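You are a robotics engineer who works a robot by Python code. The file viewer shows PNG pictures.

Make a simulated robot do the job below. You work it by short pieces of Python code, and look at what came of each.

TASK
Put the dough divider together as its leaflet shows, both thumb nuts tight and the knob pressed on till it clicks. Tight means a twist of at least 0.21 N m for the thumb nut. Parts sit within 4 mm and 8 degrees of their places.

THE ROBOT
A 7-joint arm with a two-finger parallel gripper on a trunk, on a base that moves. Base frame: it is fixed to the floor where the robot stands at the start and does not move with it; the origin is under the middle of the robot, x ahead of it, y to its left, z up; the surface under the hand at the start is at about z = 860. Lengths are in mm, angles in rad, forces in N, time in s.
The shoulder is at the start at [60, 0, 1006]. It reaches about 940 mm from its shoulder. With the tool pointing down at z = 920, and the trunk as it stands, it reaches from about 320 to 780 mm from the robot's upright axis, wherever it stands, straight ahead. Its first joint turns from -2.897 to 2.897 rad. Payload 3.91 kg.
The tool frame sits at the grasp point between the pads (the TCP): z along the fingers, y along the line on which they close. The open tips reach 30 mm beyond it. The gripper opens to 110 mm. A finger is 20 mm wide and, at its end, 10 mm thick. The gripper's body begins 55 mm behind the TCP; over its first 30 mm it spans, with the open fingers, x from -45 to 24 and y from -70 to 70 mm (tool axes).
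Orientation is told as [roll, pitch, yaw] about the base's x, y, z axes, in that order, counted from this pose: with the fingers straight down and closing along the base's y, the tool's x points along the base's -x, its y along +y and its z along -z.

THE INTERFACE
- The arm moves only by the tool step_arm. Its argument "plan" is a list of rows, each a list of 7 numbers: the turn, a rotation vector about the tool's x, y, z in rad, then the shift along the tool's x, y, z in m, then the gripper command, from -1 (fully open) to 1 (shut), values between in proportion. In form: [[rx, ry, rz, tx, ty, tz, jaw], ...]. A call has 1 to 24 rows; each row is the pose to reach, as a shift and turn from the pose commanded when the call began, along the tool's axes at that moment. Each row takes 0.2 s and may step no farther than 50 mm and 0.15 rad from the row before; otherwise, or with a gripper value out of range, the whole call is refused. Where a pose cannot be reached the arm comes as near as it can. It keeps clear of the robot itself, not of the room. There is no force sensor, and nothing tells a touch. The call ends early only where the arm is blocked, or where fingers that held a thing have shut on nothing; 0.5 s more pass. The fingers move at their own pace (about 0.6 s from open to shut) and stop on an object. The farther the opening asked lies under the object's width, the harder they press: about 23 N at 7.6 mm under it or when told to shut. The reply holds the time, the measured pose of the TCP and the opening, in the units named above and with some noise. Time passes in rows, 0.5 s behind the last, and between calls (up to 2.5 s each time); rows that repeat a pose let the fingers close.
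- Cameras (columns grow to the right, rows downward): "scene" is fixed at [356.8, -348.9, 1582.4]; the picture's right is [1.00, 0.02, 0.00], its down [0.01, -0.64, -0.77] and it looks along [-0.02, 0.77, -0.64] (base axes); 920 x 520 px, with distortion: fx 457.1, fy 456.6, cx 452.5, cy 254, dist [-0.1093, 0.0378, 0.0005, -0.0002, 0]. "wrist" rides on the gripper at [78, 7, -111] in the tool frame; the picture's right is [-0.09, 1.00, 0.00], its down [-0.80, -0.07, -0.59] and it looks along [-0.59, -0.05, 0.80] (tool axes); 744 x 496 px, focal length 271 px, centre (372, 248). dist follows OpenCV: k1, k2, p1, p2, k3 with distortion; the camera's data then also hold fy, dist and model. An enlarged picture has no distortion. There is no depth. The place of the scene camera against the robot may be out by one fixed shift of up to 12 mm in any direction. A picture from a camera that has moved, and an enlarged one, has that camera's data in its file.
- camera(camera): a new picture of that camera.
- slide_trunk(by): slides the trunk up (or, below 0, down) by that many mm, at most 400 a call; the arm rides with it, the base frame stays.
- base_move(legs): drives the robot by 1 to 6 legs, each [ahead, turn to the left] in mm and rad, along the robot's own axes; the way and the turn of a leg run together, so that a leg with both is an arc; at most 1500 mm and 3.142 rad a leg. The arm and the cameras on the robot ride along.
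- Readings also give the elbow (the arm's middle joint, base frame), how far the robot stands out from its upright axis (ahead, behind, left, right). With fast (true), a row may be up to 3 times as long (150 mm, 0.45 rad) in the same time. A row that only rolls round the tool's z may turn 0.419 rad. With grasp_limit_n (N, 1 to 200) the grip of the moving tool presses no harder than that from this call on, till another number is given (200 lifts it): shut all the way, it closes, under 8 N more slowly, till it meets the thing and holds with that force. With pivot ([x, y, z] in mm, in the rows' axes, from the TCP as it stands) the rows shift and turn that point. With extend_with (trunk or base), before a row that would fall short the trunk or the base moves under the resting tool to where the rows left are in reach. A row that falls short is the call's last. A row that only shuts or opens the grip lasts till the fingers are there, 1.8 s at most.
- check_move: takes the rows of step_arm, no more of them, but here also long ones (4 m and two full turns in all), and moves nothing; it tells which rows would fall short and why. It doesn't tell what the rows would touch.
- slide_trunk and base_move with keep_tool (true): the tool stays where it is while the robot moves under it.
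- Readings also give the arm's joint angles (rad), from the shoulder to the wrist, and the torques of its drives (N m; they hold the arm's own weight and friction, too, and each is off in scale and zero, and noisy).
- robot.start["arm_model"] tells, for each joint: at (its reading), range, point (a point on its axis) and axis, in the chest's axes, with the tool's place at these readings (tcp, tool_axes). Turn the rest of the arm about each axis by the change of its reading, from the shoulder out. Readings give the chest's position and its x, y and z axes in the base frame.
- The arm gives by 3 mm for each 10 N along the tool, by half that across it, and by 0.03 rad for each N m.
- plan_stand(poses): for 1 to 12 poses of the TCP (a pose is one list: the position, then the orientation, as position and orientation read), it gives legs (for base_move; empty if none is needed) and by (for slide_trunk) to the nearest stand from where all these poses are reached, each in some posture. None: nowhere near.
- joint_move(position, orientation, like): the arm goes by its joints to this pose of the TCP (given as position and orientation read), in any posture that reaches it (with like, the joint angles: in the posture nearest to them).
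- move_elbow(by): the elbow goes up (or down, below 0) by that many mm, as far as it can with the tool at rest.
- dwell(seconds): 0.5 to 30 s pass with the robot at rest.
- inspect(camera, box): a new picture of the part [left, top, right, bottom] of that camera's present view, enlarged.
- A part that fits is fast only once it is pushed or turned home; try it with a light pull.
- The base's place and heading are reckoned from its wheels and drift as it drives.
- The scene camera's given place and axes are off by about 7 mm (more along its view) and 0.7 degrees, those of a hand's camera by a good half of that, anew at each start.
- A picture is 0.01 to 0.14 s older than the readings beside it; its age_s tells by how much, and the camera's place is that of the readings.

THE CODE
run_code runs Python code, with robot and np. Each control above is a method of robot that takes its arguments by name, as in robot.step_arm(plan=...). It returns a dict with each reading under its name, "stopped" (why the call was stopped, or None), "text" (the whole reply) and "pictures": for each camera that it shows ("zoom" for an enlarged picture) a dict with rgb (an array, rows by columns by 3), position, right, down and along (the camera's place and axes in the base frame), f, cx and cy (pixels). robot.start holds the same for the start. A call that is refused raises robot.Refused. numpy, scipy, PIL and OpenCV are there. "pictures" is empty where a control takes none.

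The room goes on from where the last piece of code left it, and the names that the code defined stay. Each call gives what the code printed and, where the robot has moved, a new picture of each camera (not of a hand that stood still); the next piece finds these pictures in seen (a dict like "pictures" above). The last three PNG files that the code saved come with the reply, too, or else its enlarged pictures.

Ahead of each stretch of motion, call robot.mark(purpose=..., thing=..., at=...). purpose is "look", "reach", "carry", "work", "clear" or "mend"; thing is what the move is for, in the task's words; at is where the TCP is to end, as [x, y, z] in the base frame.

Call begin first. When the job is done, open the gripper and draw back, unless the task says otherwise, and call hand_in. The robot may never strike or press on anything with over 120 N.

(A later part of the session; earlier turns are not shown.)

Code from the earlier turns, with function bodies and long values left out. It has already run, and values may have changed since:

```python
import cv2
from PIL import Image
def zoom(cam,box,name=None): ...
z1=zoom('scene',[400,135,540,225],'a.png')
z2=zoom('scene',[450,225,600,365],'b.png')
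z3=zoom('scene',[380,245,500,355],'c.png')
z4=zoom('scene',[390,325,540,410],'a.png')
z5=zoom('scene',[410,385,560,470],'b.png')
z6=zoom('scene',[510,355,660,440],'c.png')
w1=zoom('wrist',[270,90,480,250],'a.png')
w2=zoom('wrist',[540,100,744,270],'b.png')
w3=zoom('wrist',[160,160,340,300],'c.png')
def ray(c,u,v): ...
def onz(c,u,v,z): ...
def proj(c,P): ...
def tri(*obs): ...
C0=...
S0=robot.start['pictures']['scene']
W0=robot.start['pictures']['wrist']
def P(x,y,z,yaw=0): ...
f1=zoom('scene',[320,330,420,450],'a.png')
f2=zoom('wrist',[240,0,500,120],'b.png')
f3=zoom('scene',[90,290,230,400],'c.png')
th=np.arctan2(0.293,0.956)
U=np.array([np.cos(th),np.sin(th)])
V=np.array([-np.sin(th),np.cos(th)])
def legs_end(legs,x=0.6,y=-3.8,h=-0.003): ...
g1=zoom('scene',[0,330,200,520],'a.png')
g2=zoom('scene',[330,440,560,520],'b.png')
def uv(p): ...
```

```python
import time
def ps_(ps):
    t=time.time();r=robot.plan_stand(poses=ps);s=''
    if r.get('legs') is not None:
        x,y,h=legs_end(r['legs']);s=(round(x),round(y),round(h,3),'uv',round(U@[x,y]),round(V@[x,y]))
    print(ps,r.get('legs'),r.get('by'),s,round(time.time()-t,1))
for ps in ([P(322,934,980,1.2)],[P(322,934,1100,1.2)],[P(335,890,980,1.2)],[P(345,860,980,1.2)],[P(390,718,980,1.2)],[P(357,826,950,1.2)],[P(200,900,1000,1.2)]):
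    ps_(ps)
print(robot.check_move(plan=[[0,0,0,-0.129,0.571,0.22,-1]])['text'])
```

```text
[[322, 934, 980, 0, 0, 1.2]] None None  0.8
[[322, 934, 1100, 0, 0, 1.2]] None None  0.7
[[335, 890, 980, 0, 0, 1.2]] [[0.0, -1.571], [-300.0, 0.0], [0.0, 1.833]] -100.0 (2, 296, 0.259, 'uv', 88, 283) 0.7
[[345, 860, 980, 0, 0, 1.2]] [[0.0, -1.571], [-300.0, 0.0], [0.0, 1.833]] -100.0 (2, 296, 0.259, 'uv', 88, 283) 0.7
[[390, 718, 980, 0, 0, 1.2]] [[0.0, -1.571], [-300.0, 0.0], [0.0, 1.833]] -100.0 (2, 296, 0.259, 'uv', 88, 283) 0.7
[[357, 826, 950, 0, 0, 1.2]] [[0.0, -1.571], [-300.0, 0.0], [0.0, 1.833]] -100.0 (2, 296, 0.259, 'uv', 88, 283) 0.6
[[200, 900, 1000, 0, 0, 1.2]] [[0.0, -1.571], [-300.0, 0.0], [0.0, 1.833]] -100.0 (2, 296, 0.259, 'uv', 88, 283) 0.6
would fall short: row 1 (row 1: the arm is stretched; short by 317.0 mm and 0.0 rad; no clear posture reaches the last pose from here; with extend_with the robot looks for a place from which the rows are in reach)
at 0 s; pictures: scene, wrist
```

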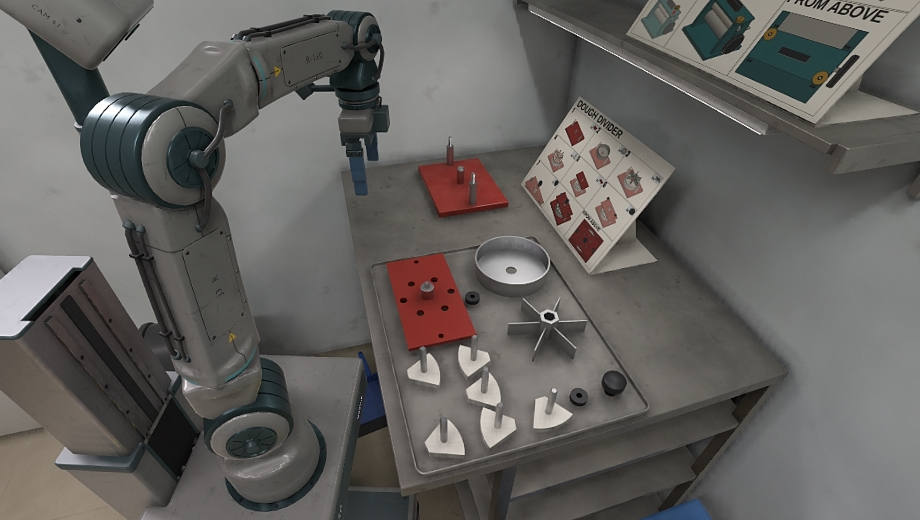

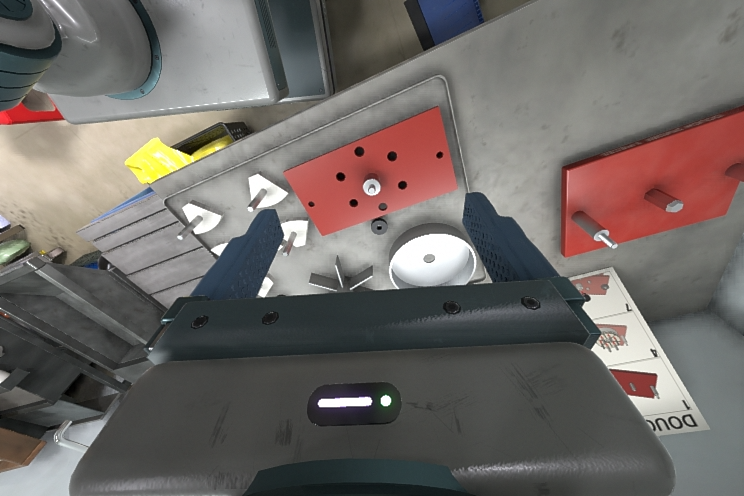

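```python
from scipy.spatial.transform import Rotation as Rot
R0=np.diag([-1.,1,-1])
def Rof(o): return Rot.from_euler('xyz',o).as_matrix()@R0
def jaw_of(w): return float(np.clip(1-2*w/110,-1,1))
class St: pass
st=St(); st.p=np.array([193.3,363.2,1199.2]); st.o=np.zeros(3); st.w=110.; st.last=robot.start
def brief(r):
    print('stopped',r['stopped'],'t',r['time_s'],'pos',r['position'],'ori',r['orientation'],'w',r['width'],'\n  q',r['joint angles'],'tau',r['joint torques'],'chest',r['chest position'])
def rows_of(samples):
    Rc=Rof(st.o);rows=[]
    for p,o,w in samples:
        rv=Rot.from_matrix(Rc.T@Rof(o)).as_rotvec()
        want=-(o[2]-st.o[2])
        if abs(want-rv[2])>np.pi:
            n=np.linalg.norm(rv);rv=rv/n*(n-2*np.pi)
        rows.append([*map(float,rv),*map(float,Rc.T@(np.array(p)-st.p)/1000),jaw_of(w)])
    return rows
def send(samples,show=True,**kw):
    r=robot.step_arm(plan=rows_of(samples),**kw)
    st.p,st.o,st.w=np.array(samples[-1][0],float),np.array(samples[-1][1],float),samples[-1][2]
    st.last=r
    if show or r['stopped']: brief(r)
    if r['stopped']: print(r['text'])
    return r
def traj(via,o=None,w=None,vmax=45,acc=16,blend=40,turn=(0,1),jw=(0,1),rmax=0.14,vend=None,nmin=1):
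    """smooth path from the commanded pose through via points; turn/jw: share of the time in which hand and fingers change"""
    pts=[st.p]+[np.array(v,float) for v in via]
    o1=st.o.copy() if o is None else (np.array([0,0,o],float) if np.isscalar(o) else np.array(o,float))
    w1=st.w if w is None else w
    C=[pts[0]]
    for i in range(1,len(pts)-1):
        a,b,c=pts[i-1:i+2];la=np.linalg.norm(b-a);lc=np.linalg.norm(c-b)
        bl=blend[i-1] if not np.isscalar(blend) else blend
        p0=b+(a-b)/la*min(bl,la*.5);p2=b+(c-b)/lc*min(bl,lc*.5)
        C+=[(1-t)**2*p0+2*t*(1-t)*b+t*t*p2 for t in np.linspace(0,1,15)]
    C.append(pts[-1]);C=np.array(C)
    s=np.r_[0,np.cumsum(np.linalg.norm(np.diff(C,axis=0),axis=1)+1e-9)];L=s[-1]
    def ease(t,a,b):
        t=np.clip((t-a)/(b-a),0,1);k=0.2;v=1/(1-k)
        return np.where(t<k,v*t*t/(2*k),np.where(t>1-k,1-v*(1-t)**2/(2*k),v*(t-k/2)))
    for n in range(nmin,80):
        i=np.arange(n);sp=np.minimum(vmax,np.minimum(acc*(i+0.7),(vend or acc)*(n-i-0.3)))
        t=np.arange(n+1)/n;e=ease(t,*turn)
        if sp.sum()>=L and np.diff(e).max()*np.linalg.norm(o1-st.o)<=rmax: break
    ss=np.cumsum(sp)/sp.sum()*L;ej=ease(t,*jw)
    return [(np.array([np.interp(ss[k],s,C[:,j]) for j in range(3)]),st.o+(o1-st.o)*e[k+1],float(st.w+(w1-st.w)*ej[k+1])) for k in range(n)]
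def go(via,show=True,kw={},**k):
    S=traj(via,**k)
    assert len(S)<=24,len(S)
    return send(S,show,**kw)
robot.mark(purpose='look',thing='floor on the way to the dough divider',at=[215,350,1195])
r=go([[215,350,1195]],o=np.pi/2,w=40)
```

```text
stopped None t 3.3 pos [214.9, 350.0, 1194.7] ori [0.0, -0.001, 1.572] w 41.0 
  q [-0.435, -0.026, 0.702, 1.662, 0.016, 1.499, -0.435] tau [0.73, -7.74, 0.14, -6.3, 0.05, 0.07, 0.08] chest [0.1, -0.4, 1005.7]
at 3 s; pictures: scene, wrist
```

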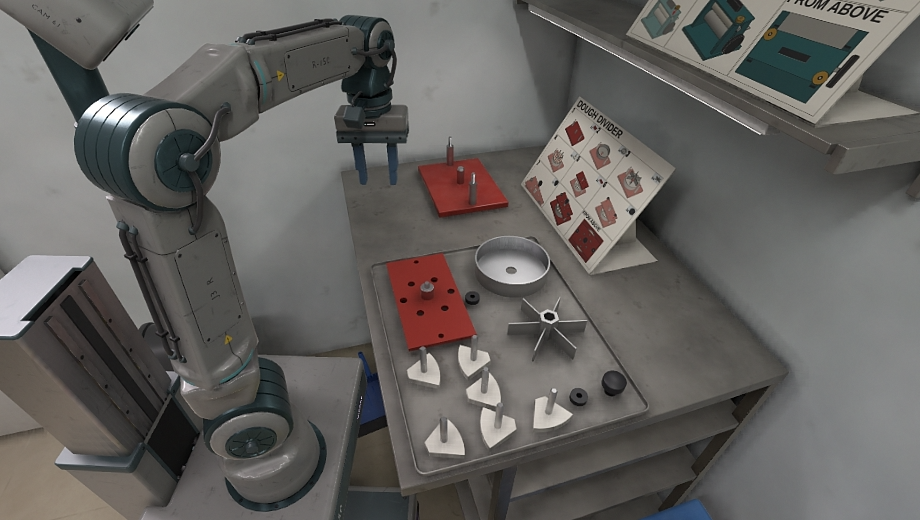

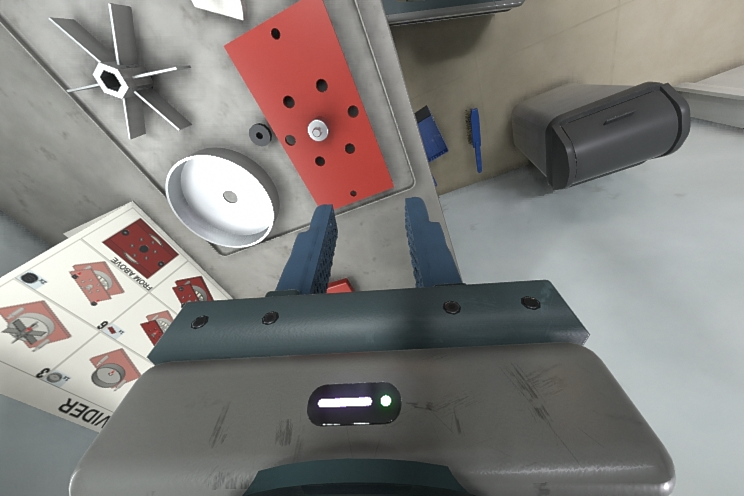

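```python
W1=seen['wrist']
k1=zoom('wrist',[400,0,720,210],'a.png');k2=zoom('wrist',[215,0,425,215],'b.png');k3=zoom('wrist',[40,0,290,250],'c.png')
for n,p in [('brush',(466,108)),('brush',(478,108)),('brush',(480,172)),('dp',(427,106)),('bin',(513,108)),('bin',(517,150)),('bin',(525,98)),('bin',(570,84)),('bin',(600,84))]:
    print(n,uv(onz(W1,*p,0)))
for z in (400,500,600,700): print(z,[uv(onz(W1,*p,z)) for p in [(548,128),(655,83),(553,188),(688,135)]], uv(onz(S0,147,323,z)))
```

```text
brush [-17.985 546.083]
brush [-66.124 565.654]
brush [-29.185 858.877]
dp [136.418 474.927]
bin [-206.52   622.733]
bin [-207.867  815.979]
bin [-257.179  602.065]
bin [-432.879  618.346]
bin [-547.751  665.051]
400 [array([-153.898,  592.27 ]), array([-439.82 ,  578.246]), array([-166.523,  813.833]), array([-564.722,  781.738])] [-524.264  863.932]
500 [array([-106.04 ,  548.643]), array([-360.368,  536.169]), array([-117.27 ,  745.724]), array([-471.469,  717.175])] [-459.72   753.811]
600 [array([-58.182, 505.017]), array([-280.917,  494.092]), array([-68.017, 677.615]), array([-378.216,  652.613])] [-395.177  643.69 ]
700 [array([-10.324, 461.39 ]), array([-201.465,  452.015]), array([-18.765, 609.507]), array([-284.964,  588.051])] [-330.633  533.569]
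at 3 s; pictures: a.png, b.png, c.png
```

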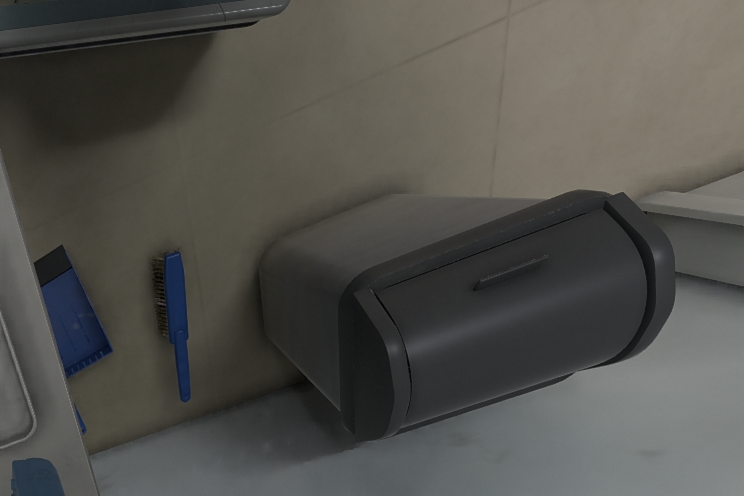

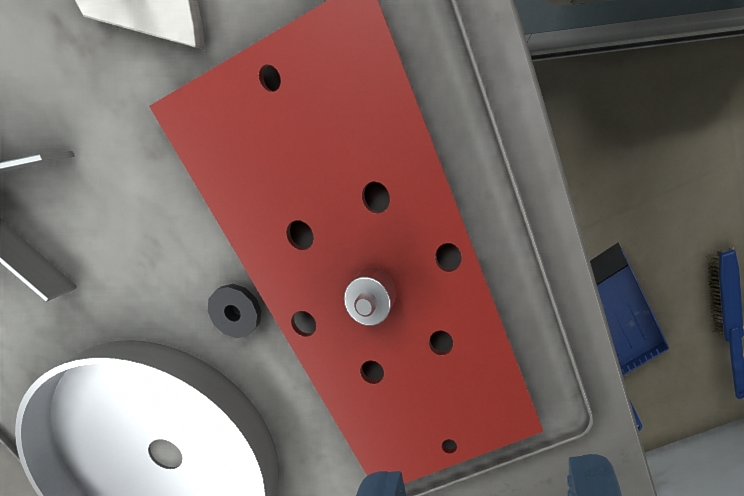

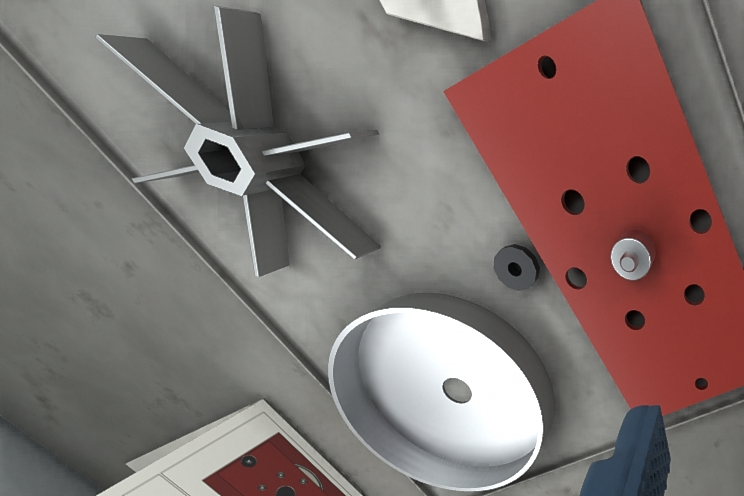

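```python
from scipy.optimize import least_squares, minimize
def boxd(p,x0,x1,y0,y1):
    dx=np.maximum(x0-p[...,0],p[...,0]-x1);dy=np.maximum(y0-p[...,1],p[...,1]-y1)
    return np.where((dx>0)&(dy>0),np.hypot(dx,dy),np.maximum(dx,dy))
def seg(a,b,n=12): return np.linspace(a,b,n)
OB={'brush':seg((-18,546),(-66,560)),'bin':seg((-165,585),(-480,575)),'dust':seg((134,472),(305,502)),'basket':np.array([uv(np.array([323,-320])),uv(np.array([340,-216]))]),'shelf':seg((400,-125),(400,800),40)}
def clear(legs,s0=(-0.5,-3.8,-0.003-th),verbose=False):
    x,y,h=s0;out={k:1e9 for k in list(OB)+['bench']};umin=0
    for d,a in legs:
        for t in np.linspace(0,1,25):
            X,Y,H=legs_end([(d*t,a*t)],x,y,h);c,s=np.cos(H),np.sin(H);Rm=np.array([[c,-s],[s,c]])
            for k,o in OB.items():
                p=(o-[X,Y])@Rm
                dd=boxd(p,-250,250,-222,222)
                dd=np.minimum(dd,boxd(p,-45,45,-258,258) if k=='dust' else boxd(p,-100,100,-258,258))
                out[k]=min(out[k],dd.min())
            ch=np.array([[172,216],[172,-135]])@Rm.T+[X,Y]
            out['bench']=min(out['bench'],247-ch[:,0].max());umin=min(umin,X)
        x,y,h=X,Y,H
        if verbose: print(np.round([x,y,np.degrees(h)],1),{k:round(v) for k,v in out.items()})
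    return out,(x,y,h),umin
for a1,d1 in [(-0.7,-150),(-0.8,-170),(-0.9,-170),(-1.0,-190),(-0.6,-150)]:
    a2=-(a1-0.003-th)
    f=lambda p:np.array(clear([(d1,a1),(p[0],a2),(p[1],0)])[1][:2])-[60,255]
    p=least_squares(f,[-200,300]).x
    L=[(d1,a1),(p[0],a2),(p[1],0)];print(np.round(L,3).tolist());clear(L,verbose=True)
k4=zoom('wrist',[45,0,195,145],'a.png');k5=zoom('wrist',[155,140,290,255],'b.png');k6=zoom('wrist',[240,70,370,175],'c.png')
```

```text
[[-150.0, -0.7], [-369.29, 1.0], [488.157, 0.0]]
[-117.5   85.2  -57.3] {'brush': 139, 'bin': 197, 'dust': 199, 'basket': 90, 'shelf': 96, 'bench': 19}
[-428.2  255.     0. ] {'brush': 124, 'bin': 49, 'dust': 170, 'basket': 90, 'shelf': 96, 'bench': 19}
[ 60. 255.   0.] {'brush': 33, 'bin': 49, 'dust': -5, 'basket': 90, 'shelf': 90, 'bench': 15}
[[-170.0, -0.8], [-306.175, 1.1], [435.061, 0.0]]
[-127.   102.9  -63. ] {'brush': 122, 'bin': 197, 'dust': 178, 'basket': 90, 'shelf': 96, 'bench': 19}
[-375.1  255.     0. ] {'brush': 101, 'bin': 43, 'dust': 151, 'basket': 90, 'shelf': 96, 'bench': 19}
[ 60. 255.   0.] {'brush': 33, 'bin': 43, 'dust': -5, 'basket': 90, 'shelf': 90, 'bench': 15}
[[-170.0, -0.9], [-276.096, 1.2], [395.093, 0.0]]
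[-120.7  108.3  -68.8] {'brush': 125, 'bin': 210, 'dust': 147, 'basket': 90, 'shelf': 96, 'bench': 19}
[-335.1  255.     0. ] {'brush': 83, 'bin': 38, 'dust': 131, 'basket': 90, 'shelf': 96, 'bench': 19}
[ 60. 255.   0.] {'brush': 33, 'bin': 38, 'dust': -5, 'basket': 90, 'shelf': 90, 'bench': 15}
[[-190.0, -1.0], [-227.225, 1.3], [355.762, 0.0]]
[-127.4  126.9  -74.5] {'brush': 124, 'bin': 201, 'dust': 123, 'basket': 90, 'shelf': 96, 'bench': 19}
[-295.8  255.    -0. ] {'brush': 64, 'bin': 31, 'dust': 113, 'basket': 90, 'shelf': 96, 'bench': 19}
[ 60. 255.  -0.] {'brush': 33, 'bin': 31, 'dust': -5, 'basket': 90, 'shelf': 90, 'bench': 15}
[[-150.0, -0.6], [-416.84, 0.9], [545.175, 0.0]]
[-122.4   79.7  -51.6] {'brush': 151, 'bin': 182, 'dust': 213, 'basket': 90, 'shelf': 96, 'bench': 19}
[-485.2  255.     0. ] {'brush': 146, 'bin': 55, 'dust': 191, 'basket': 90, 'shelf': 96, 'bench': 19}
[ 60. 255.   0.] {'brush': 33, 'bin': 55, 'dust': -5, 'basket': 90, 'shelf': 90, 'bench': 15}
at 3 s; pictures: a.png, b.png, c.png
```

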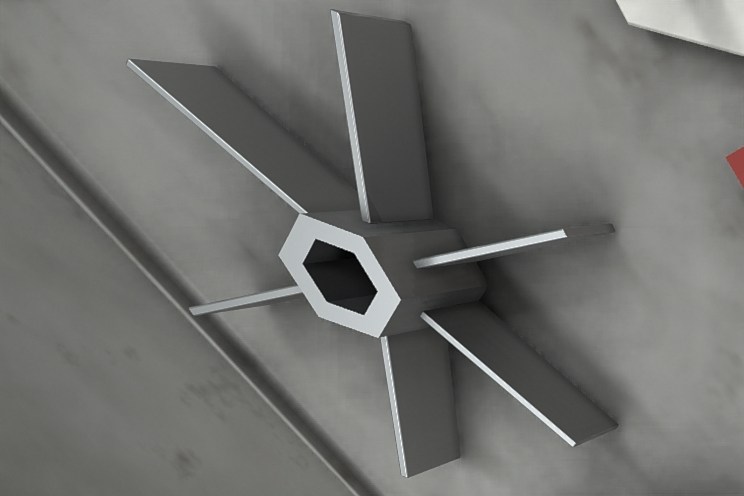

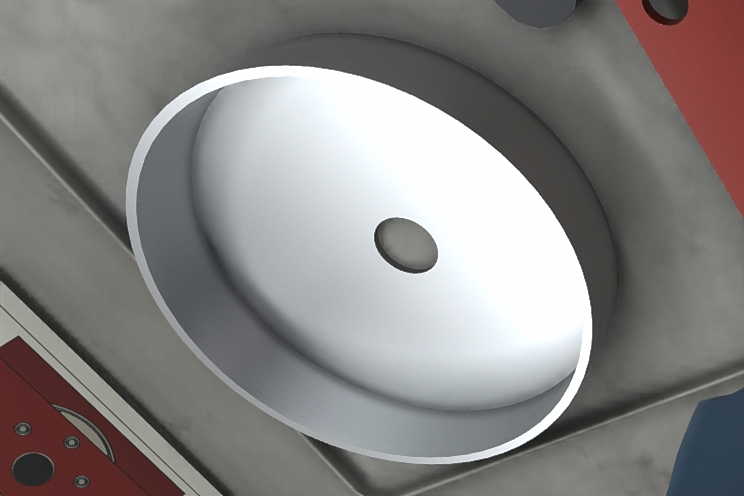

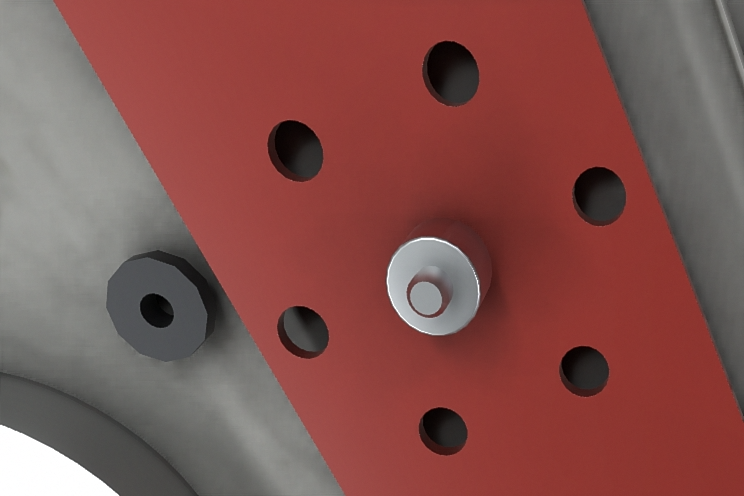

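```python
from scipy.ndimage import map_coordinates, gaussian_filter
def _img(c):
    if '_g' not in c: c['_g']=[gaussian_filter(c['rgb'][...,i].astype(np.float32),0.8) for i in range(3)]
    return c['_g']
def edge_search(c,pts,nrm,rng=5,pol=0,sig=None):
    """strongest edge along nrm near each of pts; pol=+1: brighter along nrm"""
    t=np.arange(-rng-1,rng+1.01,0.25)
    X=pts[:,None,:]+t[None,:,None]*nrm[:,None,:]
    I=np.stack([map_coordinates(g,[X[...,1],X[...,0]],order=1,mode='nearest') for g in _img(c)],-1)
    G=(I[:,8:]-I[:,:-8]);tt=t[4:-4]
    S=np.linalg.norm(G,axis=-1) if pol==0 else np.maximum(pol*G.sum(-1)/1.732,0)
    Wt=np.exp(-0.5*(tt/(sig or rng*1.2))**2)
    k=(S*Wt).argmax(1);off=np.zeros(len(pts))
    for i in range(len(pts)):
        a,b=max(0,k[i]-5),min(len(tt),k[i]+6);w=np.maximum(S[i,a:b]-0.5*S[i,k[i]],0)+1e-9
        off[i]=(w*tt[a:b]).sum()/w.sum()
    H,Wd=c['rgb'].shape[:2]
    E=pts+off[:,None]*nrm
    ok=(E[:,0]>3)&(E[:,0]<Wd-4)&(E[:,1]>3)&(E[:,1]<H-4)
    return E,S[np.arange(len(pts)),k]*ok
def onzs(c,E,z):
    d=((E[:,0]-c['cx'])/c['f'])[:,None]*c['right']+((E[:,1]-c['cy'])/c['f'])[:,None]*c['down']+c['along']
    return c['position']+d*((z-c['position'][2])/d[:,2])[:,None]
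def fit_circle(c,uv0,z,r,pol=0,rngs=(7,4,2.5),arc=(0,360),thr=5,fixr=False,n=72):
    C=onz(c,*uv0,z)
    arcs=arc if isinstance(arc,list) else [arc]
    a=np.radians(np.concatenate([np.linspace(*q,max(6,int(n*abs(q[1]-q[0])/360)),endpoint=False) for q in arcs]));D=np.stack([np.cos(a),np.sin(a),0*a],1);T=np.stack([-np.sin(a),np.cos(a),0*a],1)
    for rng in rngs:
        p=proj(c,C+r*D);t=proj(c,C+r*D+0.1*T)-p;nr=np.stack([t[:,1],-t[:,0]],1);nr/=np.linalg.norm(nr,axis=1)[:,None]
        nr*=np.sign(((proj(c,C+(r+.1)*D)-p)*nr).sum(1))[:,None]
        E,s=edge_search(c,p,nr,rng,pol);ok=s>thr;Q=onzs(c,E[ok],z)[:,:2]
        f=lambda x:np.linalg.norm(Q-x[:2],axis=1)-(r if fixr else x[2])
        o=least_squares(f,[C[0],C[1],r],loss='cauchy',f_scale=0.1*rng);C[:2]=o.x[:2];r=r if fixr else o.x[2]
    c.setdefault('_marks',[]).append(E[ok])
    return dict(C=C,r=r,px=proj(c,C)[0],mad=float(np.median(abs(o.fun))),n=int(ok.sum()),E=E[ok])
def fit_line(c,p0,p1,rng=3,pol=0,cut=0.15):
    p0=np.array(p0,float);p1=np.array(p1,float);d=(p1-p0)/np.linalg.norm(p1-p0);nr=np.array([d[1],-d[0]])
    t=np.linspace(cut,1-cut,20);pts=p0+t[:,None]*(p1-p0)
    E,s=edge_search(c,pts,np.tile(nr,(20,1)),rng,pol);off=(E-pts)@nr
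    o=least_squares(lambda x:(x[0]+x[1]*t-off)*(s>2),[np.median(off),0],loss='cauchy',f_scale=0.4).x
    c.setdefault('_marks',[]).append(E)
    return p0+nr*o[0],p1+nr*(o[0]+o[1])
def isect(l1,l2):
    h=lambda l:np.cross([*l[0],1],[*l[1],1]);x=np.cross(h(l1),h(l2));return x[:2]/x[2]
def fit_poly(c,pts,rng=3,pol=0):
    L=[fit_line(c,pts[i],pts[(i+1)%len(pts)],rng,pol) for i in range(len(pts))]
    return np.array([isect(L[i-1],L[i]) for i in range(len(pts))])
def show(c,name,box=None,k=2,curves=(),gamma=1.0,marks=True):
    im=c['rgb'];x0,y0,x1,y1=box or (0,0,im.shape[1],im.shape[0])
    im=cv2.resize(np.ascontiguousarray(im[y0:y1,x0:x1]),None,fx=k,fy=k,interpolation=cv2.INTER_CUBIC)
    if gamma!=1: im=(255*(im/255.)**gamma).astype(np.uint8)
    T=lambda E:((np.array(E)-[x0,y0]+0.5)*k-0.5)
    if marks:
        for E in c.get('_marks',[]):
            for p in T(E): cv2.circle(im,(int(round(p[0])),int(round(p[1]))),1,(0,255,0),-1)
    for E in curves: cv2.polylines(im,[np.round(T(E)*16).astype(np.int32)],False,(255,255,0),1,cv2.LINE_AA,4)
    Image.fromarray(im).save(name)
OBS={}
def add(name,c,px): OBS.setdefault(name,[]).append((c,float(px[0]),float(px[1])))
for c in (z1,z2,z3,z4,z5,z6,S0): c['kind']='scene'
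for c in (w1,w2,w3): c['kind']='wrist';c['view']=0
for c in (k2,k3,k4,k5,k6): c['kind']='wrist';c['view']=1
H={'hf':(6.3,(348.5,79),(573,201),(449,446)),'hn':(6.3,(465.5,425),(175,354),(270,78)),
'h1':(8.5,(433,162),(457,294),(372,372)),'h2':(8.5,(326,182),(425,205),(441,342)),'h3':(8.5,(290,258),(323,190),(448,257)),
'h4':(8.5,(368,318),(265,268),(376,197)),'h5':(8.5,(482,295),(305,350),(300,234)),'h6':(8.5,(512,216),(396,362),(303,323))}
for k,(r_,*pp) in H.items():
    o=[]
    for c,p in zip((z3,w1,k2),pp):
        f=fit_circle(c,p,880,r_,pol=1,rngs=(3,2,1.5));add(k,c,f['px']);o.append((round(f['r'],2),round(f['mad'],2),np.round(f['px']-p,1).tolist()))
    print(k,o)
show(z3,'a.png',(250,40,560,460),2);show(w1,'b.png',(140,150,620,400),2);show(k2,'c.png',(230,50,500,470),2)
```

```text
hf [(np.float64(5.73), 0.04, [-0.2, -0.2]), (np.float64(5.6), 0.03, [-0.5, 0.3]), (np.float64(5.52), 0.04, [-0.1, 0.0])]
hn [(np.float64(5.78), 0.02, [-0.4, -0.4]), (np.float64(5.56), 0.02, [-0.6, -0.3]), (np.float64(5.59), 0.03, [-0.6, -0.1])]
h1 [(np.float64(8.17), 0.03, [0.1, -0.3]), (np.float64(7.97), 0.03, [-0.1, 0.7]), (np.float64(7.9), 0.04, [-0.3, -0.0])]
h2 [(np.float64(8.19), 0.03, [-0.3, -0.2]), (np.float64(8.0), 0.03, [-0.1, 0.4]), (np.float64(7.9), 0.07, [-0.4, 0.6])]
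h3 [(np.float64(8.2), 0.04, [-0.5, 0.4]), (np.float64(7.98), 0.04, [0.2, 0.9]), (np.float64(7.93), 0.04, [0.0, 0.3])]
h4 [(np.float64(8.2), 0.03, [-0.5, -0.2]), (np.float64(7.95), 0.04, [0.2, 0.9]), (np.float64(7.91), 0.04, [-0.4, 0.3])]
h5 [(np.float64(8.2), 0.03, [0.0, -0.3]), (np.float64(7.94), 0.04, [0.5, 0.6]), (np.float64(7.93), 0.04, [-0.4, 1.1])]
h6 [(np.float64(8.2), 0.02, [-0.7, -0.7]), (np.float64(7.98), 0.04, [0.1, 0.1]), (np.float64(8.0), 0.05, [0.2, 0.4])]
at 3 s; pictures: a.png, b.png, c.png
```

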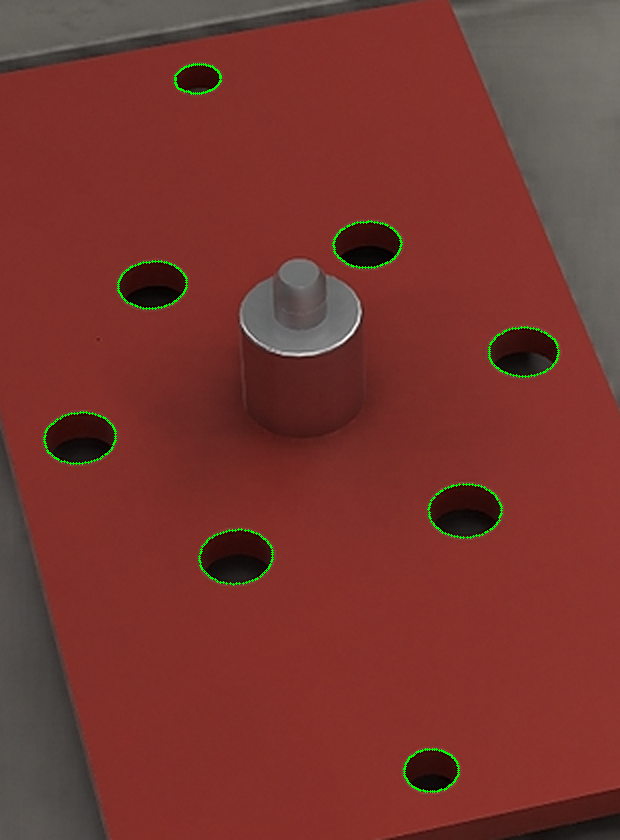

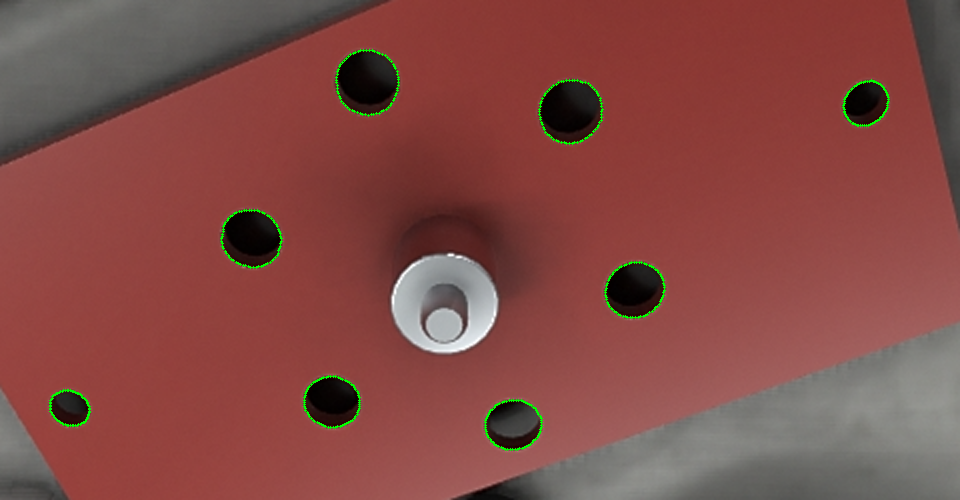

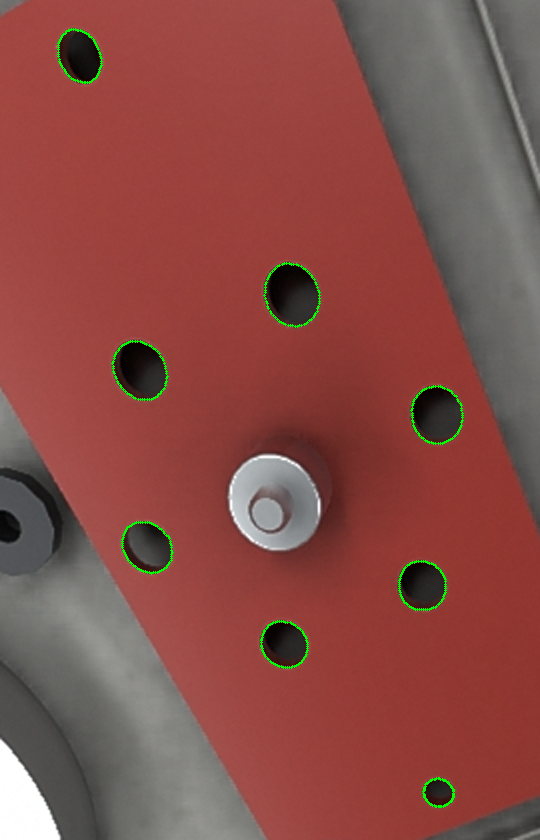

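```python
# pixel convention test
for nm,c,p in [('W1',W1,(321,85)),('k2',k2,(376,197)),('k6',k6,(451,73))]:
    f=fit_circle(c,p,880,8,pol=1,rngs=(2,1.5));print(nm,f['C'],onz(c,*(f['px']+0.5),880),f['r'])
def addc(name,c,p,z,r,**k):
    f=fit_circle(c,p,z,r,**k);add(name,c,f['px']);print(name,round(f['r'],2),round(f['mad'],2),f['n'],np.round(f['px']-p,1));return f
addc('panhole',z2,(405,166),868,13,pol=1,rngs=(3,2));addc('panhole',k5,(406,245),868,13,pol=1,rngs=(3,2))
addc('panrim',z2,(411,124),905,86,pol=-1,rngs=(8,3,2));addc('panrim',k5,(368,290),905,86,pol=-1,rngs=(20,8,3,2))
addc('nut1',z3,(612,240),877,5.5,pol=1,rngs=(3,2));addc('nut1',w1,(385,427),877,5.5,pol=1,rngs=(3,2));addc('nut1',k6,(157,310),877,5.5,pol=1,rngs=(3,2))
addc('boss',z3,(400,197),905,14,pol=-1,rngs=(3,2),arc=(130,410));addc('boss',w1,(362,301),905,14,pol=-1,rngs=(3,2));addc('boss',k6,(433,287),905,14,pol=-1,rngs=(3,2))
addc('stud_n',z1,(478,223),977,3.6,rngs=(2,1.5));addc('stud_n',w2,(366,426),977,3.6,rngs=(2,1.5),pol=-1)
addc('wA',z4,(206.5,140),939,3.8,rngs=(2,1.5),pol=-1);addc('wA',w3,(374,175),939,3.8,rngs=(2,1.5),pol=-1)
addc('wB',z4,(516,69),939,3.8,rngs=(2,1.5),pol=-1);addc('wB',w3,(496,334),939,3.8,rngs=(2,1.5),pol=-1)
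addc('wD',z5,(216,201),939,3.8,rngs=(2,1.5),pol=-1);addc('wD',w3,(123.5,275),939,3.8,rngs=(2,1.5),pol=-1)
a=fit_poly(z2,[(524,326),(540,319),(561,325),(568,341),(552,352),(529,345)],3);b=fit_poly(k4,[(377,291),(362,315),(327,302),(302,263),(317,238),(354,252)],3)
print(a,b)
for i in range(6): add('starin%d'%i,z2,a[i]);add('starin%d'%i,k4,b[i])
for i,(p,q) in enumerate([((396,362),(565,233)),((449,268),(574,443)),((585,265),(405,476)),((686,352),(191,311)),((647,454),(128,61)),((492,460),(334,11))]):
    add('tip%d'%i,z2,p);add('tip%d'%i,k4,q)
for k in ['tp_c_fl','tp_c_fr','tp_c_nl','tp_c_nr']:
    for c,u_,v_ in C0[k]: add(k,c,(u_,v_))
for k,o in OBS.items(): Pp,e=tri(*o);print(k,Pp,np.round(e,1))
```

```text
W1 [281.115 305.435 880.   ] [280.554 306.115 880.   ] 7.641240606400953
k2 [280.806 305.78  880.   ] [280.561 306.101 880.   ] 7.907661102939438
k6 [280.757 305.903 880.   ] [280.635 306.084 880.   ] 8.051792906532741
panhole 12.8 0.03 72 [-0.3 -0. ]
panhole 12.44 0.02 72 [-0.2  0.6]
panrim 86.33 0.13 72 [-1.4 -1.1]
panrim 84.03 0.11 72 [-1.2 -3.1]
nut1 5.31 0.02 72 [-0.3 -0.4]
nut1 5.01 0.03 72 [-0.   0.2]
nut1 5.17 0.02 72 [-0.6  0.6]
boss 14.07 0.05 56 [-0.2 -0.9]
boss 13.7 0.05 72 [-0.2  0.5]
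boss 13.61 0.03 72 [-0.1  0.2]
stud_n 3.98 0.04 72 [-0.3 -0.7]
stud_n 3.98 0.05 72 [0.2 0.8]
wA 4.11 0.04 72 [-0.2 -0.3]
wA 4.02 0.02 72 [-1.1 -0.6]
wB 4.08 0.03 72 [ 0.1 -0.1]
wB 3.99 0.03 72 [0.3 0.1]
wD 3.96 0.03 54 [-0.5  0.2]
wD 4.02 0.03 72 [-0.3 -0.3]
[[523.844 327.478]
 [540.718 318.43 ]
 [562.452 326.017]
 [567.643 342.872]
 [550.326 352.069]
 [528.438 344.103]] [[377.088 291.079]
 [363.648 314.686]
 [326.67  301.484]
 [302.135 263.423]
 [315.224 238.216]
 [353.473 252.778]]
hf [256.925 462.805 886.676] [2.  1.3 0.8]
hn [324.679 245.381 881.631] [2.9 1.5 1.8]
h1 [302.193 404.75  884.959] [1.9 1.1 0.9]
h2 [252.641 389.541 885.24 ] [2.7 1.4 1.3]
h3 [241.028 339.475 884.258] [3.2 1.6 1.7]
h4 [279.069 304.388 883.251] [3.  1.6 1.6]
h5 [328.828 319.627 883.013] [2.3 1.3 1.4]
h6 [340.362 369.862 883.774] [1.8 1.1 1. ]
panhole [479.028 461.083 864.132] [0.3 0.3]
panrim [479.01  461.133 900.492] [0.5 0.5]
nut1 [386.952 360.622 877.876] [1.4 1.1 1.1]
boss [290.523 354.7   909.958] [2.3 1.2 1.3]
stud_n [390.434 717.321 978.297] [0.9 0.9]
wA [295.737 165.998 939.587] [2.4 2.4]
wB [387.598 195.075 939.138] [1.4 1.4]
wD [337.889  29.065 936.928] [2.7 2.7]
starin0 [527.112 280.484 907.596] [0.4 0.4]
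starin1 [537.195 287.317 907.552] [0.3 0.3]
starin2 [548.379 282.077 907.29 ] [0.2 0.2]
starin3 [549.421 269.946 907.043] [0.3 0.3]
starin4 [539.118 263.056 907.242] [0.4 0.4]
starin5 [528.044 268.418 907.501] [0.5 0.5]
tip0 [458.036 269.197 891.126] [1.1 1.1]
tip1 [493.041 340.384 892.13 ] [0.3 0.3]
tip2 [573.687 347.057 889.663] [0.1 0.1]
tip3 [619.227 280.997 888.825] [0.1 0.1]
tip4 [583.997 209.16  889.101] [0.3 0.3]
tip5 [503.087 203.259 890.521] [1.2 1.2]
tp_c_fl [187.751 457.217 886.54 ] [2.7 2.7]
tp_c_fr [317.763 497.299 884.834] [1.1 1.1]
tp_c_nl [263.564 211.009 880.518] [3. 3.]
tp_c_nr [394.57  250.268 880.413] [1.8 1.8]
at 3 s; pictures: none, as the robot has not moved
```

```python
import scipy.sparse as sp_
GROUPS=[['hf','hn','h1','h2','h3','h4','h5','h6','tp_c_fl','tp_c_fr','tp_c_nl','tp_c_nr'],['wA','wB','wC','wD','wE','wF'],['starin%d'%i for i in range(6)],['tip%d'%i for i in range(6)],['nut1','nut2'],['stud_n','stud_f']]
VERT=[('panhole','panrim')]
SIG={'tip':1.5,'tp_c':1.2,'star':0.6}
CAL=dict(w=np.zeros(6),s=np.zeros(6),T0=np.zeros(6),f=np.zeros(2),views={})
EPOCH0={0,1}
def campose(c,cal):
    R=np.stack([c['right'],c['down'],c['along']],1);u_,_,v_=np.linalg.svd(R);R=u_@v_;p=np.array(c['position'],float)
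    m=cal['w'] if c['kind']=='wrist' else cal['s']
    p=p+R@m[3:];R=R@Rot.from_rotvec(m[:3]).as_matrix()
    if c['kind']=='wrist' and c.get('view') in cal['views']:
        v=cal['views'][c['view']];p=p+v[3:];R=Rot.from_rotvec(v[:3]).as_matrix()@R
    if c['kind']=='scene' or c.get('view') in EPOCH0:
        Q=Rot.from_rotvec(cal['T0'][:3]).as_matrix();p=Q@p+cal['T0'][3:];R=Q@R
    return p,R
def cc(c,cal=None):
    cal=cal or CAL;p,R=campose(c,cal);d=dict(c);d.update(position=p,right=R[:,0],down=R[:,1],along=R[:,2],cx=c['cx']-.5,cy=c['cy']-.5,f=c['f']*(1+cal['f'][0 if c['kind']=='wrist' else 1]),raw=c);d['_marks']=[];d['_g']=_img(c);return d
def BA(moved=False,fsig=1e-5,verbose=True,vs=(0.0006,0.2)):
    names=[k for k,o in OBS.items() if len(o)>=2]
    cams={id(c):c for k in names for c,_,_ in OBS[k]}
    views=sorted({c['view'] for c in cams.values() if c['kind']=='wrist'})
    sc=np.r_[[.006]*3,[3]*3,[.01]*3,[9]*3,([.001,.001,.03,25,25,.5] if moved else [1e-6]*6),[fsig]*2,np.concatenate([np.r_[[vs[0]]*3,[vs[1]]*3]*(1.5 if v in EPOCH0 else 1) for v in views])]
    n0=len(sc);ix={k:i for i,k in enumerate(names)}
    per={i:[(ix[k],u_,v_,next((s for q,s in SIG.items() if k.startswith(q)),0.3)) for k in names for c,u_,v_ in OBS[k] if id(c)==i] for i in cams};per={i:np.array(v) for i,v in per.items()}
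    def unp(x):
        y=x[:n0]*sc
        return dict(w=y[:6],s=y[6:12],T0=y[12:18],f=y[18:20],views={v:y[20+6*i:26+6*i] for i,v in enumerate(views)}),x[n0:].reshape(-1,3)
    def res(x,det=False):
        cal,Pt=unp(x);R_=[];D=[]
        for i,c in cams.items():
            a=per[i];e=proj(cc(c,cal),Pt[a[:,0].astype(int)])-a[:,1:3];R_.append((e/a[:,3:]).ravel())
            if det: D+=[(names[int(j)],c['kind'],c.get('view'),np.round(q,1)) for j,q,s in zip(a[:,0],e,a[:,3]) if np.abs(q).max()>2.5*s]
        if det: return D,np.sqrt(np.mean(np.concatenate(R_)**2))
        for g in GROUPS:
            j=[ix[k] for k in g if k in ix]
            if len(j)>1: R_.append((Pt[j,2]-Pt[j,2].mean())/0.15)
        for a,b in VERT:
            if a in ix and b in ix: R_.append((Pt[ix[a],:2]-Pt[ix[b],:2])/0.1)
        R_+=[g(cal) for g in EXTRA]
        return np.concatenate(R_+[x[:n0]])
    x0=np.r_[np.zeros(n0),np.concatenate([tri(*[(cc(c),u_,v_) for c,u_,v_ in OBS[k]])[0] for k in names])]
    x0[:18]=np.r_[CAL['w'],CAL['s'],CAL['T0']]/sc[:18]
    o=least_squares(res,x0,loss='soft_l1',f_scale=2.5,x_scale='jac',max_nfev=40)
    cal,Pt=unp(o.x);sd=np.sqrt(np.diag(np.linalg.pinv(o.jac.T@o.jac)))
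    CAL.update(cal);PT.update({k:Pt[i] for k,i in ix.items()})
    if verbose:
        for k,a,b in (('w',0,6),('s',6,12),('T0',12,18)): print(k,cal[k]*[1e3,1e3,1e3,1,1,1],'+-',sd[a:b]*sc[a:b]*[1e3,1e3,1e3,1,1,1])
        print('f',cal['f']*1e3,'outliers,rms',res(o.x,True))
PT={};EXTRA=[]
# one averaged reading per wrist view
def same_pose(cs):
    for k in ('position','right','down','along'):
        m=np.mean([c[k] for c in cs],0);print(k,np.std([c[k] for c in cs],0))
        for c in cs: c[k]=m
same_pose([k1,k2,k3,k4,k5,k6,W1])
BA()
for k,v in PT.items(): print(k,v)
```

```text
position [0. 0. 0.]
right [0. 0. 0.]
down [0. 0. 0.]
along [0. 0. 0.]
w [-2.708 -4.982 -2.251  2.415 -2.669 -3.088] +- [1.535 3.032 3.954 0.705 2.223 2.604]
s [ 0.906  0.8   -5.176  3.048  4.915  5.708] +- [1.418 3.827 3.33  3.899 4.184 8.311]
T0 [ 0.  0. -0. -0.  0.  0.] +- [0.001 0.001 0.001 0.    0.    0.   ]
f [0. 0.] outliers,rms ([], np.float64(0.3176909971822399))
hf [259.017 466.527 876.248]
hn [327.194 243.616 876.277]
h1 [304.956 406.439 876.257]
h2 [254.57  390.996 876.248]
h3 [242.72  339.645 876.245]
h4 [281.259 303.717 876.265]
h5 [331.662 319.163 876.269]
h6 [343.521 370.487 876.268]
panhole [483.257 461.092 860.009]
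panrim [483.231 461.11  896.39 ]
nut1 [390.547 360.783 871.327]
boss [293.042 355.081 902.123]
stud_n [394.168 726.859 968.48 ]
wA [298.572 163.877 935.279]
wB [390.878 193.377 935.277]
wD [340.638  26.195 935.333]
starin0 [530.124 277.473 906.672]
starin1 [540.183 284.309 906.677]
starin2 [551.25  278.969 906.677]
starin3 [552.142 266.732 906.661]
starin4 [541.955 259.851 906.678]
starin5 [531.002 265.307 906.679]
tip0 [461.167 266.468 889.572]
tip1 [496.523 338.287 889.583]
tip2 [576.382 344.253 889.57 ]
tip3 [621.509 277.632 889.581]
tip4 [586.208 205.575 889.588]
tip5 [506.157 199.883 889.597]
tp_c_fl [189.211 460.861 876.227]
tp_c_fr [320.752 500.903 876.216]
tp_c_nl [266.132 209.307 876.196]
tp_c_nr [397.815 249.081 876.22 ]
at 3 s; pictures: none, as the robot has not moved
```

```python
for c in (f1,f3,g1,g2): c['kind']='scene'
for c in (f2,W0): c['kind']='wrist';c['view']=0
for c in (k1,W1): c['kind']='wrist';c['view']=1
f=fit_circle(cc(z1),(345,14),968.5,3.8,rngs=(2,1.5));far=f['C'];print(far,f['r'],np.linalg.norm(far-PT['stud_n']),uv(far),uv(PT['stud_n']))
print('dust',[uv(onz(cc(f2),*p,0)) for p in [(468,8),(525,146)]],uv(onz(cc(k2),618,243,0)),tri((cc(f2),468,8),(cc(k2),618,243)))
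print('brush',[uv(onz(cc(k1),*p,20)) for p in [(153,255),(178,251)]])
print('edge',[uv(onz(cc(f2),*p,853)) for p in [(0,392),(240,283),(740,47)]],[uv(onz(cc(k2),*p,853)) for p in [(514,0),(650,480)]])
print('chest',tri((cc(f1),452,222),(cc(f2),140,270)),[onz(cc(W0),*p,828) for p in [(70,124),(270,105)]])
print('base side',[[onz(cc(k2),*p,z) for p in [(533,60),(740,37)]] for z in (60,130,200)],[[onz(cc(k1),*p,z) for p in [(0,57),(245,27),(288,8)]] for z in (60,130,200)])
def chk(poses):
    t=robot.check_move(plan=rows_of([(p[:3],[0,0,p[3]],st.w) for p in poses]))['text'];print(poses[-1],t[:260])
for d in (700,715,722,728,735):
    chk([[60+d*np.cos(.9),d*np.sin(.9),1006-205+20,1.57]])
for d in (230,245,260,275):
    chk([[400,0,1100,1.],[60+d,0,910,1.]])
```

```text
[326.002 949.384 968.5  ] 3.9447001908974477 232.7319737735183 [589.891 812.18 ] [589.858 579.448]
dust [array([139.829, 472.007]), array([303.106, 500.381])] [141.629 471.858] (array([ -4.73 , 493.503,  -7.955]), [0.7918579587637057, 0.791857958763663])
brush [array([ -6.966, 547.062]), array([-50.578, 557.701])]
edge [array([244.126,  80.254]), array([246.731, 231.992]), array([247.899, 484.983])] [array([249.458, 156.082]), array([251.106, 468.294])]
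chest (array([168.641, 214.956, 750.759]), [0.9614376153686188, 0.9614376153685266]) [array([ 171.087, -138.78 ,  828.   ]), array([172.488, 202.645, 828.   ])]
base side [[array([144.61 , 215.698,  60.   ]), array([-168.975,  217.318,   60.   ])], [array([148.077, 218.57 , 130.   ]), array([-147.892,  220.099,  130.   ])], [array([151.545, 221.442, 200.   ]), array([-126.808,  222.879,  200.   ])]] [[array([108.259, 214.878,  60.   ]), array([-256.464,  213.576,   60.   ]), array([-315.063,  197.727,   60.   ])], [array([113.769, 217.796, 130.   ]), array([-230.466,  216.567,  130.   ]), array([-285.773,  201.608,  130.   ])], [array([119.279, 220.714, 200.   ]), array([-204.468,  219.557,  200.   ]), array([-256.483,  205.489,  200.   ])]]
[np.float64(495.12697778946506), np.float64(548.3288367392383), 821, 1.57] every row is in reach
[np.float64(504.45112731352503), np.float64(560.0787403836506), 821, 1.57] every row is in reach
[np.float64(508.80239709141966), np.float64(565.562028751043), 821, 1.57] every row is in reach
[np.float64(512.5320569010437), np.float64(570.2619902088079), 821, 1.57] every row is in reach
[np.float64(516.8833266789384), np.float64(575.7452785762003), 821, 1.57] every row is in reach
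[290, 0, 910, 1.0] would fall short: row 2 (row 2: joint 4 at its end (1 is at the shoulder); short by 33.0 mm and 0.0 rad; the last pose is in reach with the trunk moved by -100.0 mm; with extend_with the robot looks for a place from which the rows are in reach)
[305, 0, 910, 1.0] would fall short: row 2 (row 2: joint 4 at its end (1 is at the shoulder); short by 18.0 mm and 0.0 rad; the last pose is in reach with the trunk moved by -50.0 mm; with extend_with the robot looks for a place from which the rows are in reach)
[320, 0, 910, 1.0] every row is in reach
[335, 0, 910, 1.0] every row is in reach
at 3 s; pictures: scene, wrist
```

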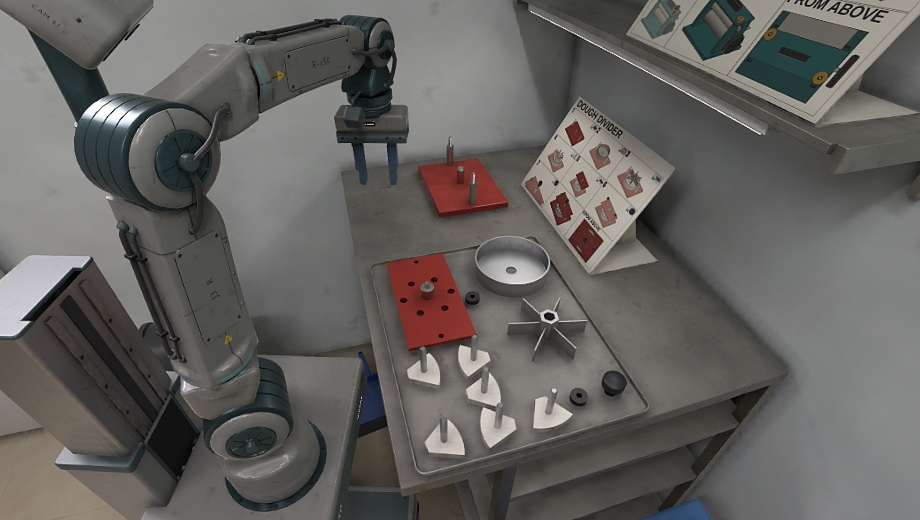

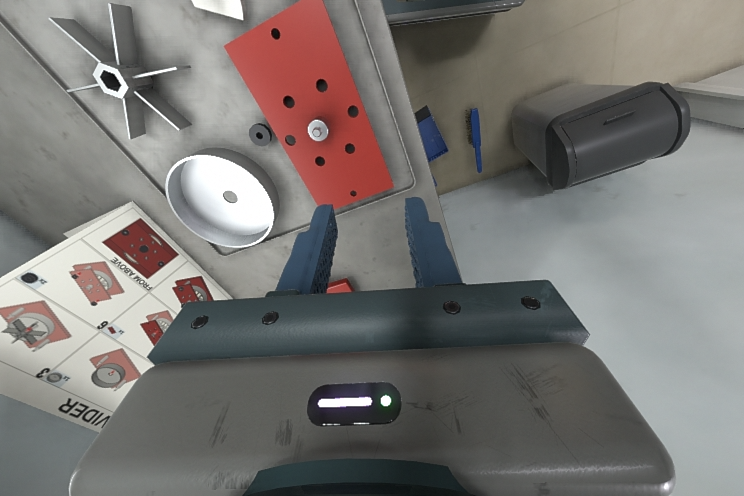

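```python
OB['brush']=seg((-7,545),(-55,556));OB['dust']=seg((140,472),(303,500))
def clear(legs,s0=(0,0,-th),verbose=False):
    x,y,h=s0;out={k:1e9 for k in list(OB)+['bench']};umin=0
    for d,a in legs:
        for t in np.linspace(0,1,25):
            X,Y,H=legs_end([(d*t,a*t)],x,y,h);c,s=np.cos(H),np.sin(H);Rm=np.array([[c,-s],[s,c]])
            for k,o in OB.items():
                out[k]=min(out[k],boxd((o-[X,Y])@Rm,-250,250,-258,222).min())
            ch=np.array([[172,216],[172,-140]])@Rm.T+[X,Y]
            out['bench']=min(out['bench'],247-ch[:,0].max());umin=min(umin,X)
        x,y,h=X,Y,H
        if verbose: print(np.round([x,y,np.degrees(h)],1),{k:round(v) for k,v in out.items()})
    return out,(x,y,h),umin
for a1,d1,a3 in [(-0.85,-170,-0.12),(-0.95,-190,-0.12),(-0.95,-190,-0.2),(-0.85,-170,-0.2)]:
    a2=-(a1-th)-a3
    f=lambda p:np.array(clear([(d1,a1),(p[0],a2),(p[1],a3)])[1][:2])-[60,268]
    p=least_squares(f,[-200,300]).x
    L=[(d1,a1),(p[0],a2),(p[1],a3)];print(np.round(L,3).tolist());clear(L,verbose=True)
```

```text
[[-170.0, -0.85], [-291.14, 1.267], [421.675, -0.12]]
[-123.7  109.   -65.7] {'brush': 118, 'bin': 201, 'dust': 168, 'basket': 90, 'shelf': 96, 'bench': 19}
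[-360.7  242.7    6.9] {'brush': 92, 'bin': 49, 'dust': 142, 'basket': 90, 'shelf': 96, 'bench': 19}
[ 60. 268.  -0.] {'brush': 47, 'bin': 49, 'dust': -23, 'basket': 90, 'shelf': 90, 'bench': 15}
[[-190.0, -0.95], [-238.385, 1.367], [378.1, -0.12]]
[-131.   127.7  -71.5] {'brush': 110, 'bin': 194, 'dust': 144, 'basket': 90, 'shelf': 96, 'bench': 19}
[-317.2  245.3    6.9] {'brush': 72, 'bin': 41, 'dust': 123, 'basket': 90, 'shelf': 96, 'bench': 19}
[ 60. 268.   0.] {'brush': 47, 'bin': 41, 'dust': -24, 'basket': 90, 'shelf': 90, 'bench': 15}
[[-190.0, -0.95], [-225.619, 1.447], [372.27, -0.2]]
[-131.   127.7  -71.5] {'brush': 110, 'bin': 194, 'dust': 144, 'basket': 90, 'shelf': 96, 'bench': 19}
[-309.8  230.9   11.5] {'brush': 75, 'bin': 50, 'dust': 122, 'basket': 90, 'shelf': 96, 'bench': 19}
[ 60. 268.  -0.] {'brush': 41, 'bin': 50, 'dust': -28, 'basket': 90, 'shelf': 90, 'bench': 15}
[[-170.0, -0.85], [-278.18, 1.347], [415.742, -0.2]]
[-123.7  109.   -65.7] {'brush': 118, 'bin': 201, 'dust': 168, 'basket': 90, 'shelf': 96, 'bench': 19}
[-353.   226.6   11.5] {'brush': 95, 'bin': 60, 'dust': 140, 'basket': 90, 'shelf': 96, 'bench': 19}
[ 60. 268.  -0.] {'brush': 43, 'bin': 60, 'dust': -27, 'basket': 90, 'shelf': 90, 'bench': 15}
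at 3 s; pictures: none, as the robot has not moved
```

```python
VIEW=[1]
def Z(cam,box,name=None):
    z=zoom(cam,[int(round(b)) for b in box],name);z['kind']=cam
    if cam=='wrist': z['view']=VIEW[0]
    return z
G0=Z('scene',[300,100,450,190],'a.png')
robot.mark(purpose='reach',thing='pan of the dough divider',at=[403,436,915])
r=robot.base_move(legs=[[-190,-0.95],[-238,1.367]]);print(r['text']);VIEW[0]+=1
```

```text
time_s: 9.7
position: [-320.9, 546.4, 1196.2]
orientation: [0.001, 0.001, 1.999]
width: 41.0
joint angles: [-0.435, -0.024, 0.703, 1.66, 0.016, 1.501, -0.431]
joint torques: [0.39, -6.94, 0.12, -6.92, -0.1, 0.06, 0.14]
elbow: [-322.8, 193.6, 1388.6]
trunk travel left (down, up): [-451.0, 159.0]
robot x, y, heading: [-368.4, 134.9, 0.43]
stands out: [271.0, 250.0, 402.0, 258.0]
chest position: [-371.5, 138.0, 1006.2]
chest axes: [[0.9091, 0.4166, 0.0001], [-0.4166, 0.9091, -0.0003], [-0.0002, 0.0002, 1.0]]
at 10 s; pictures: scene, wrist, a.png
```

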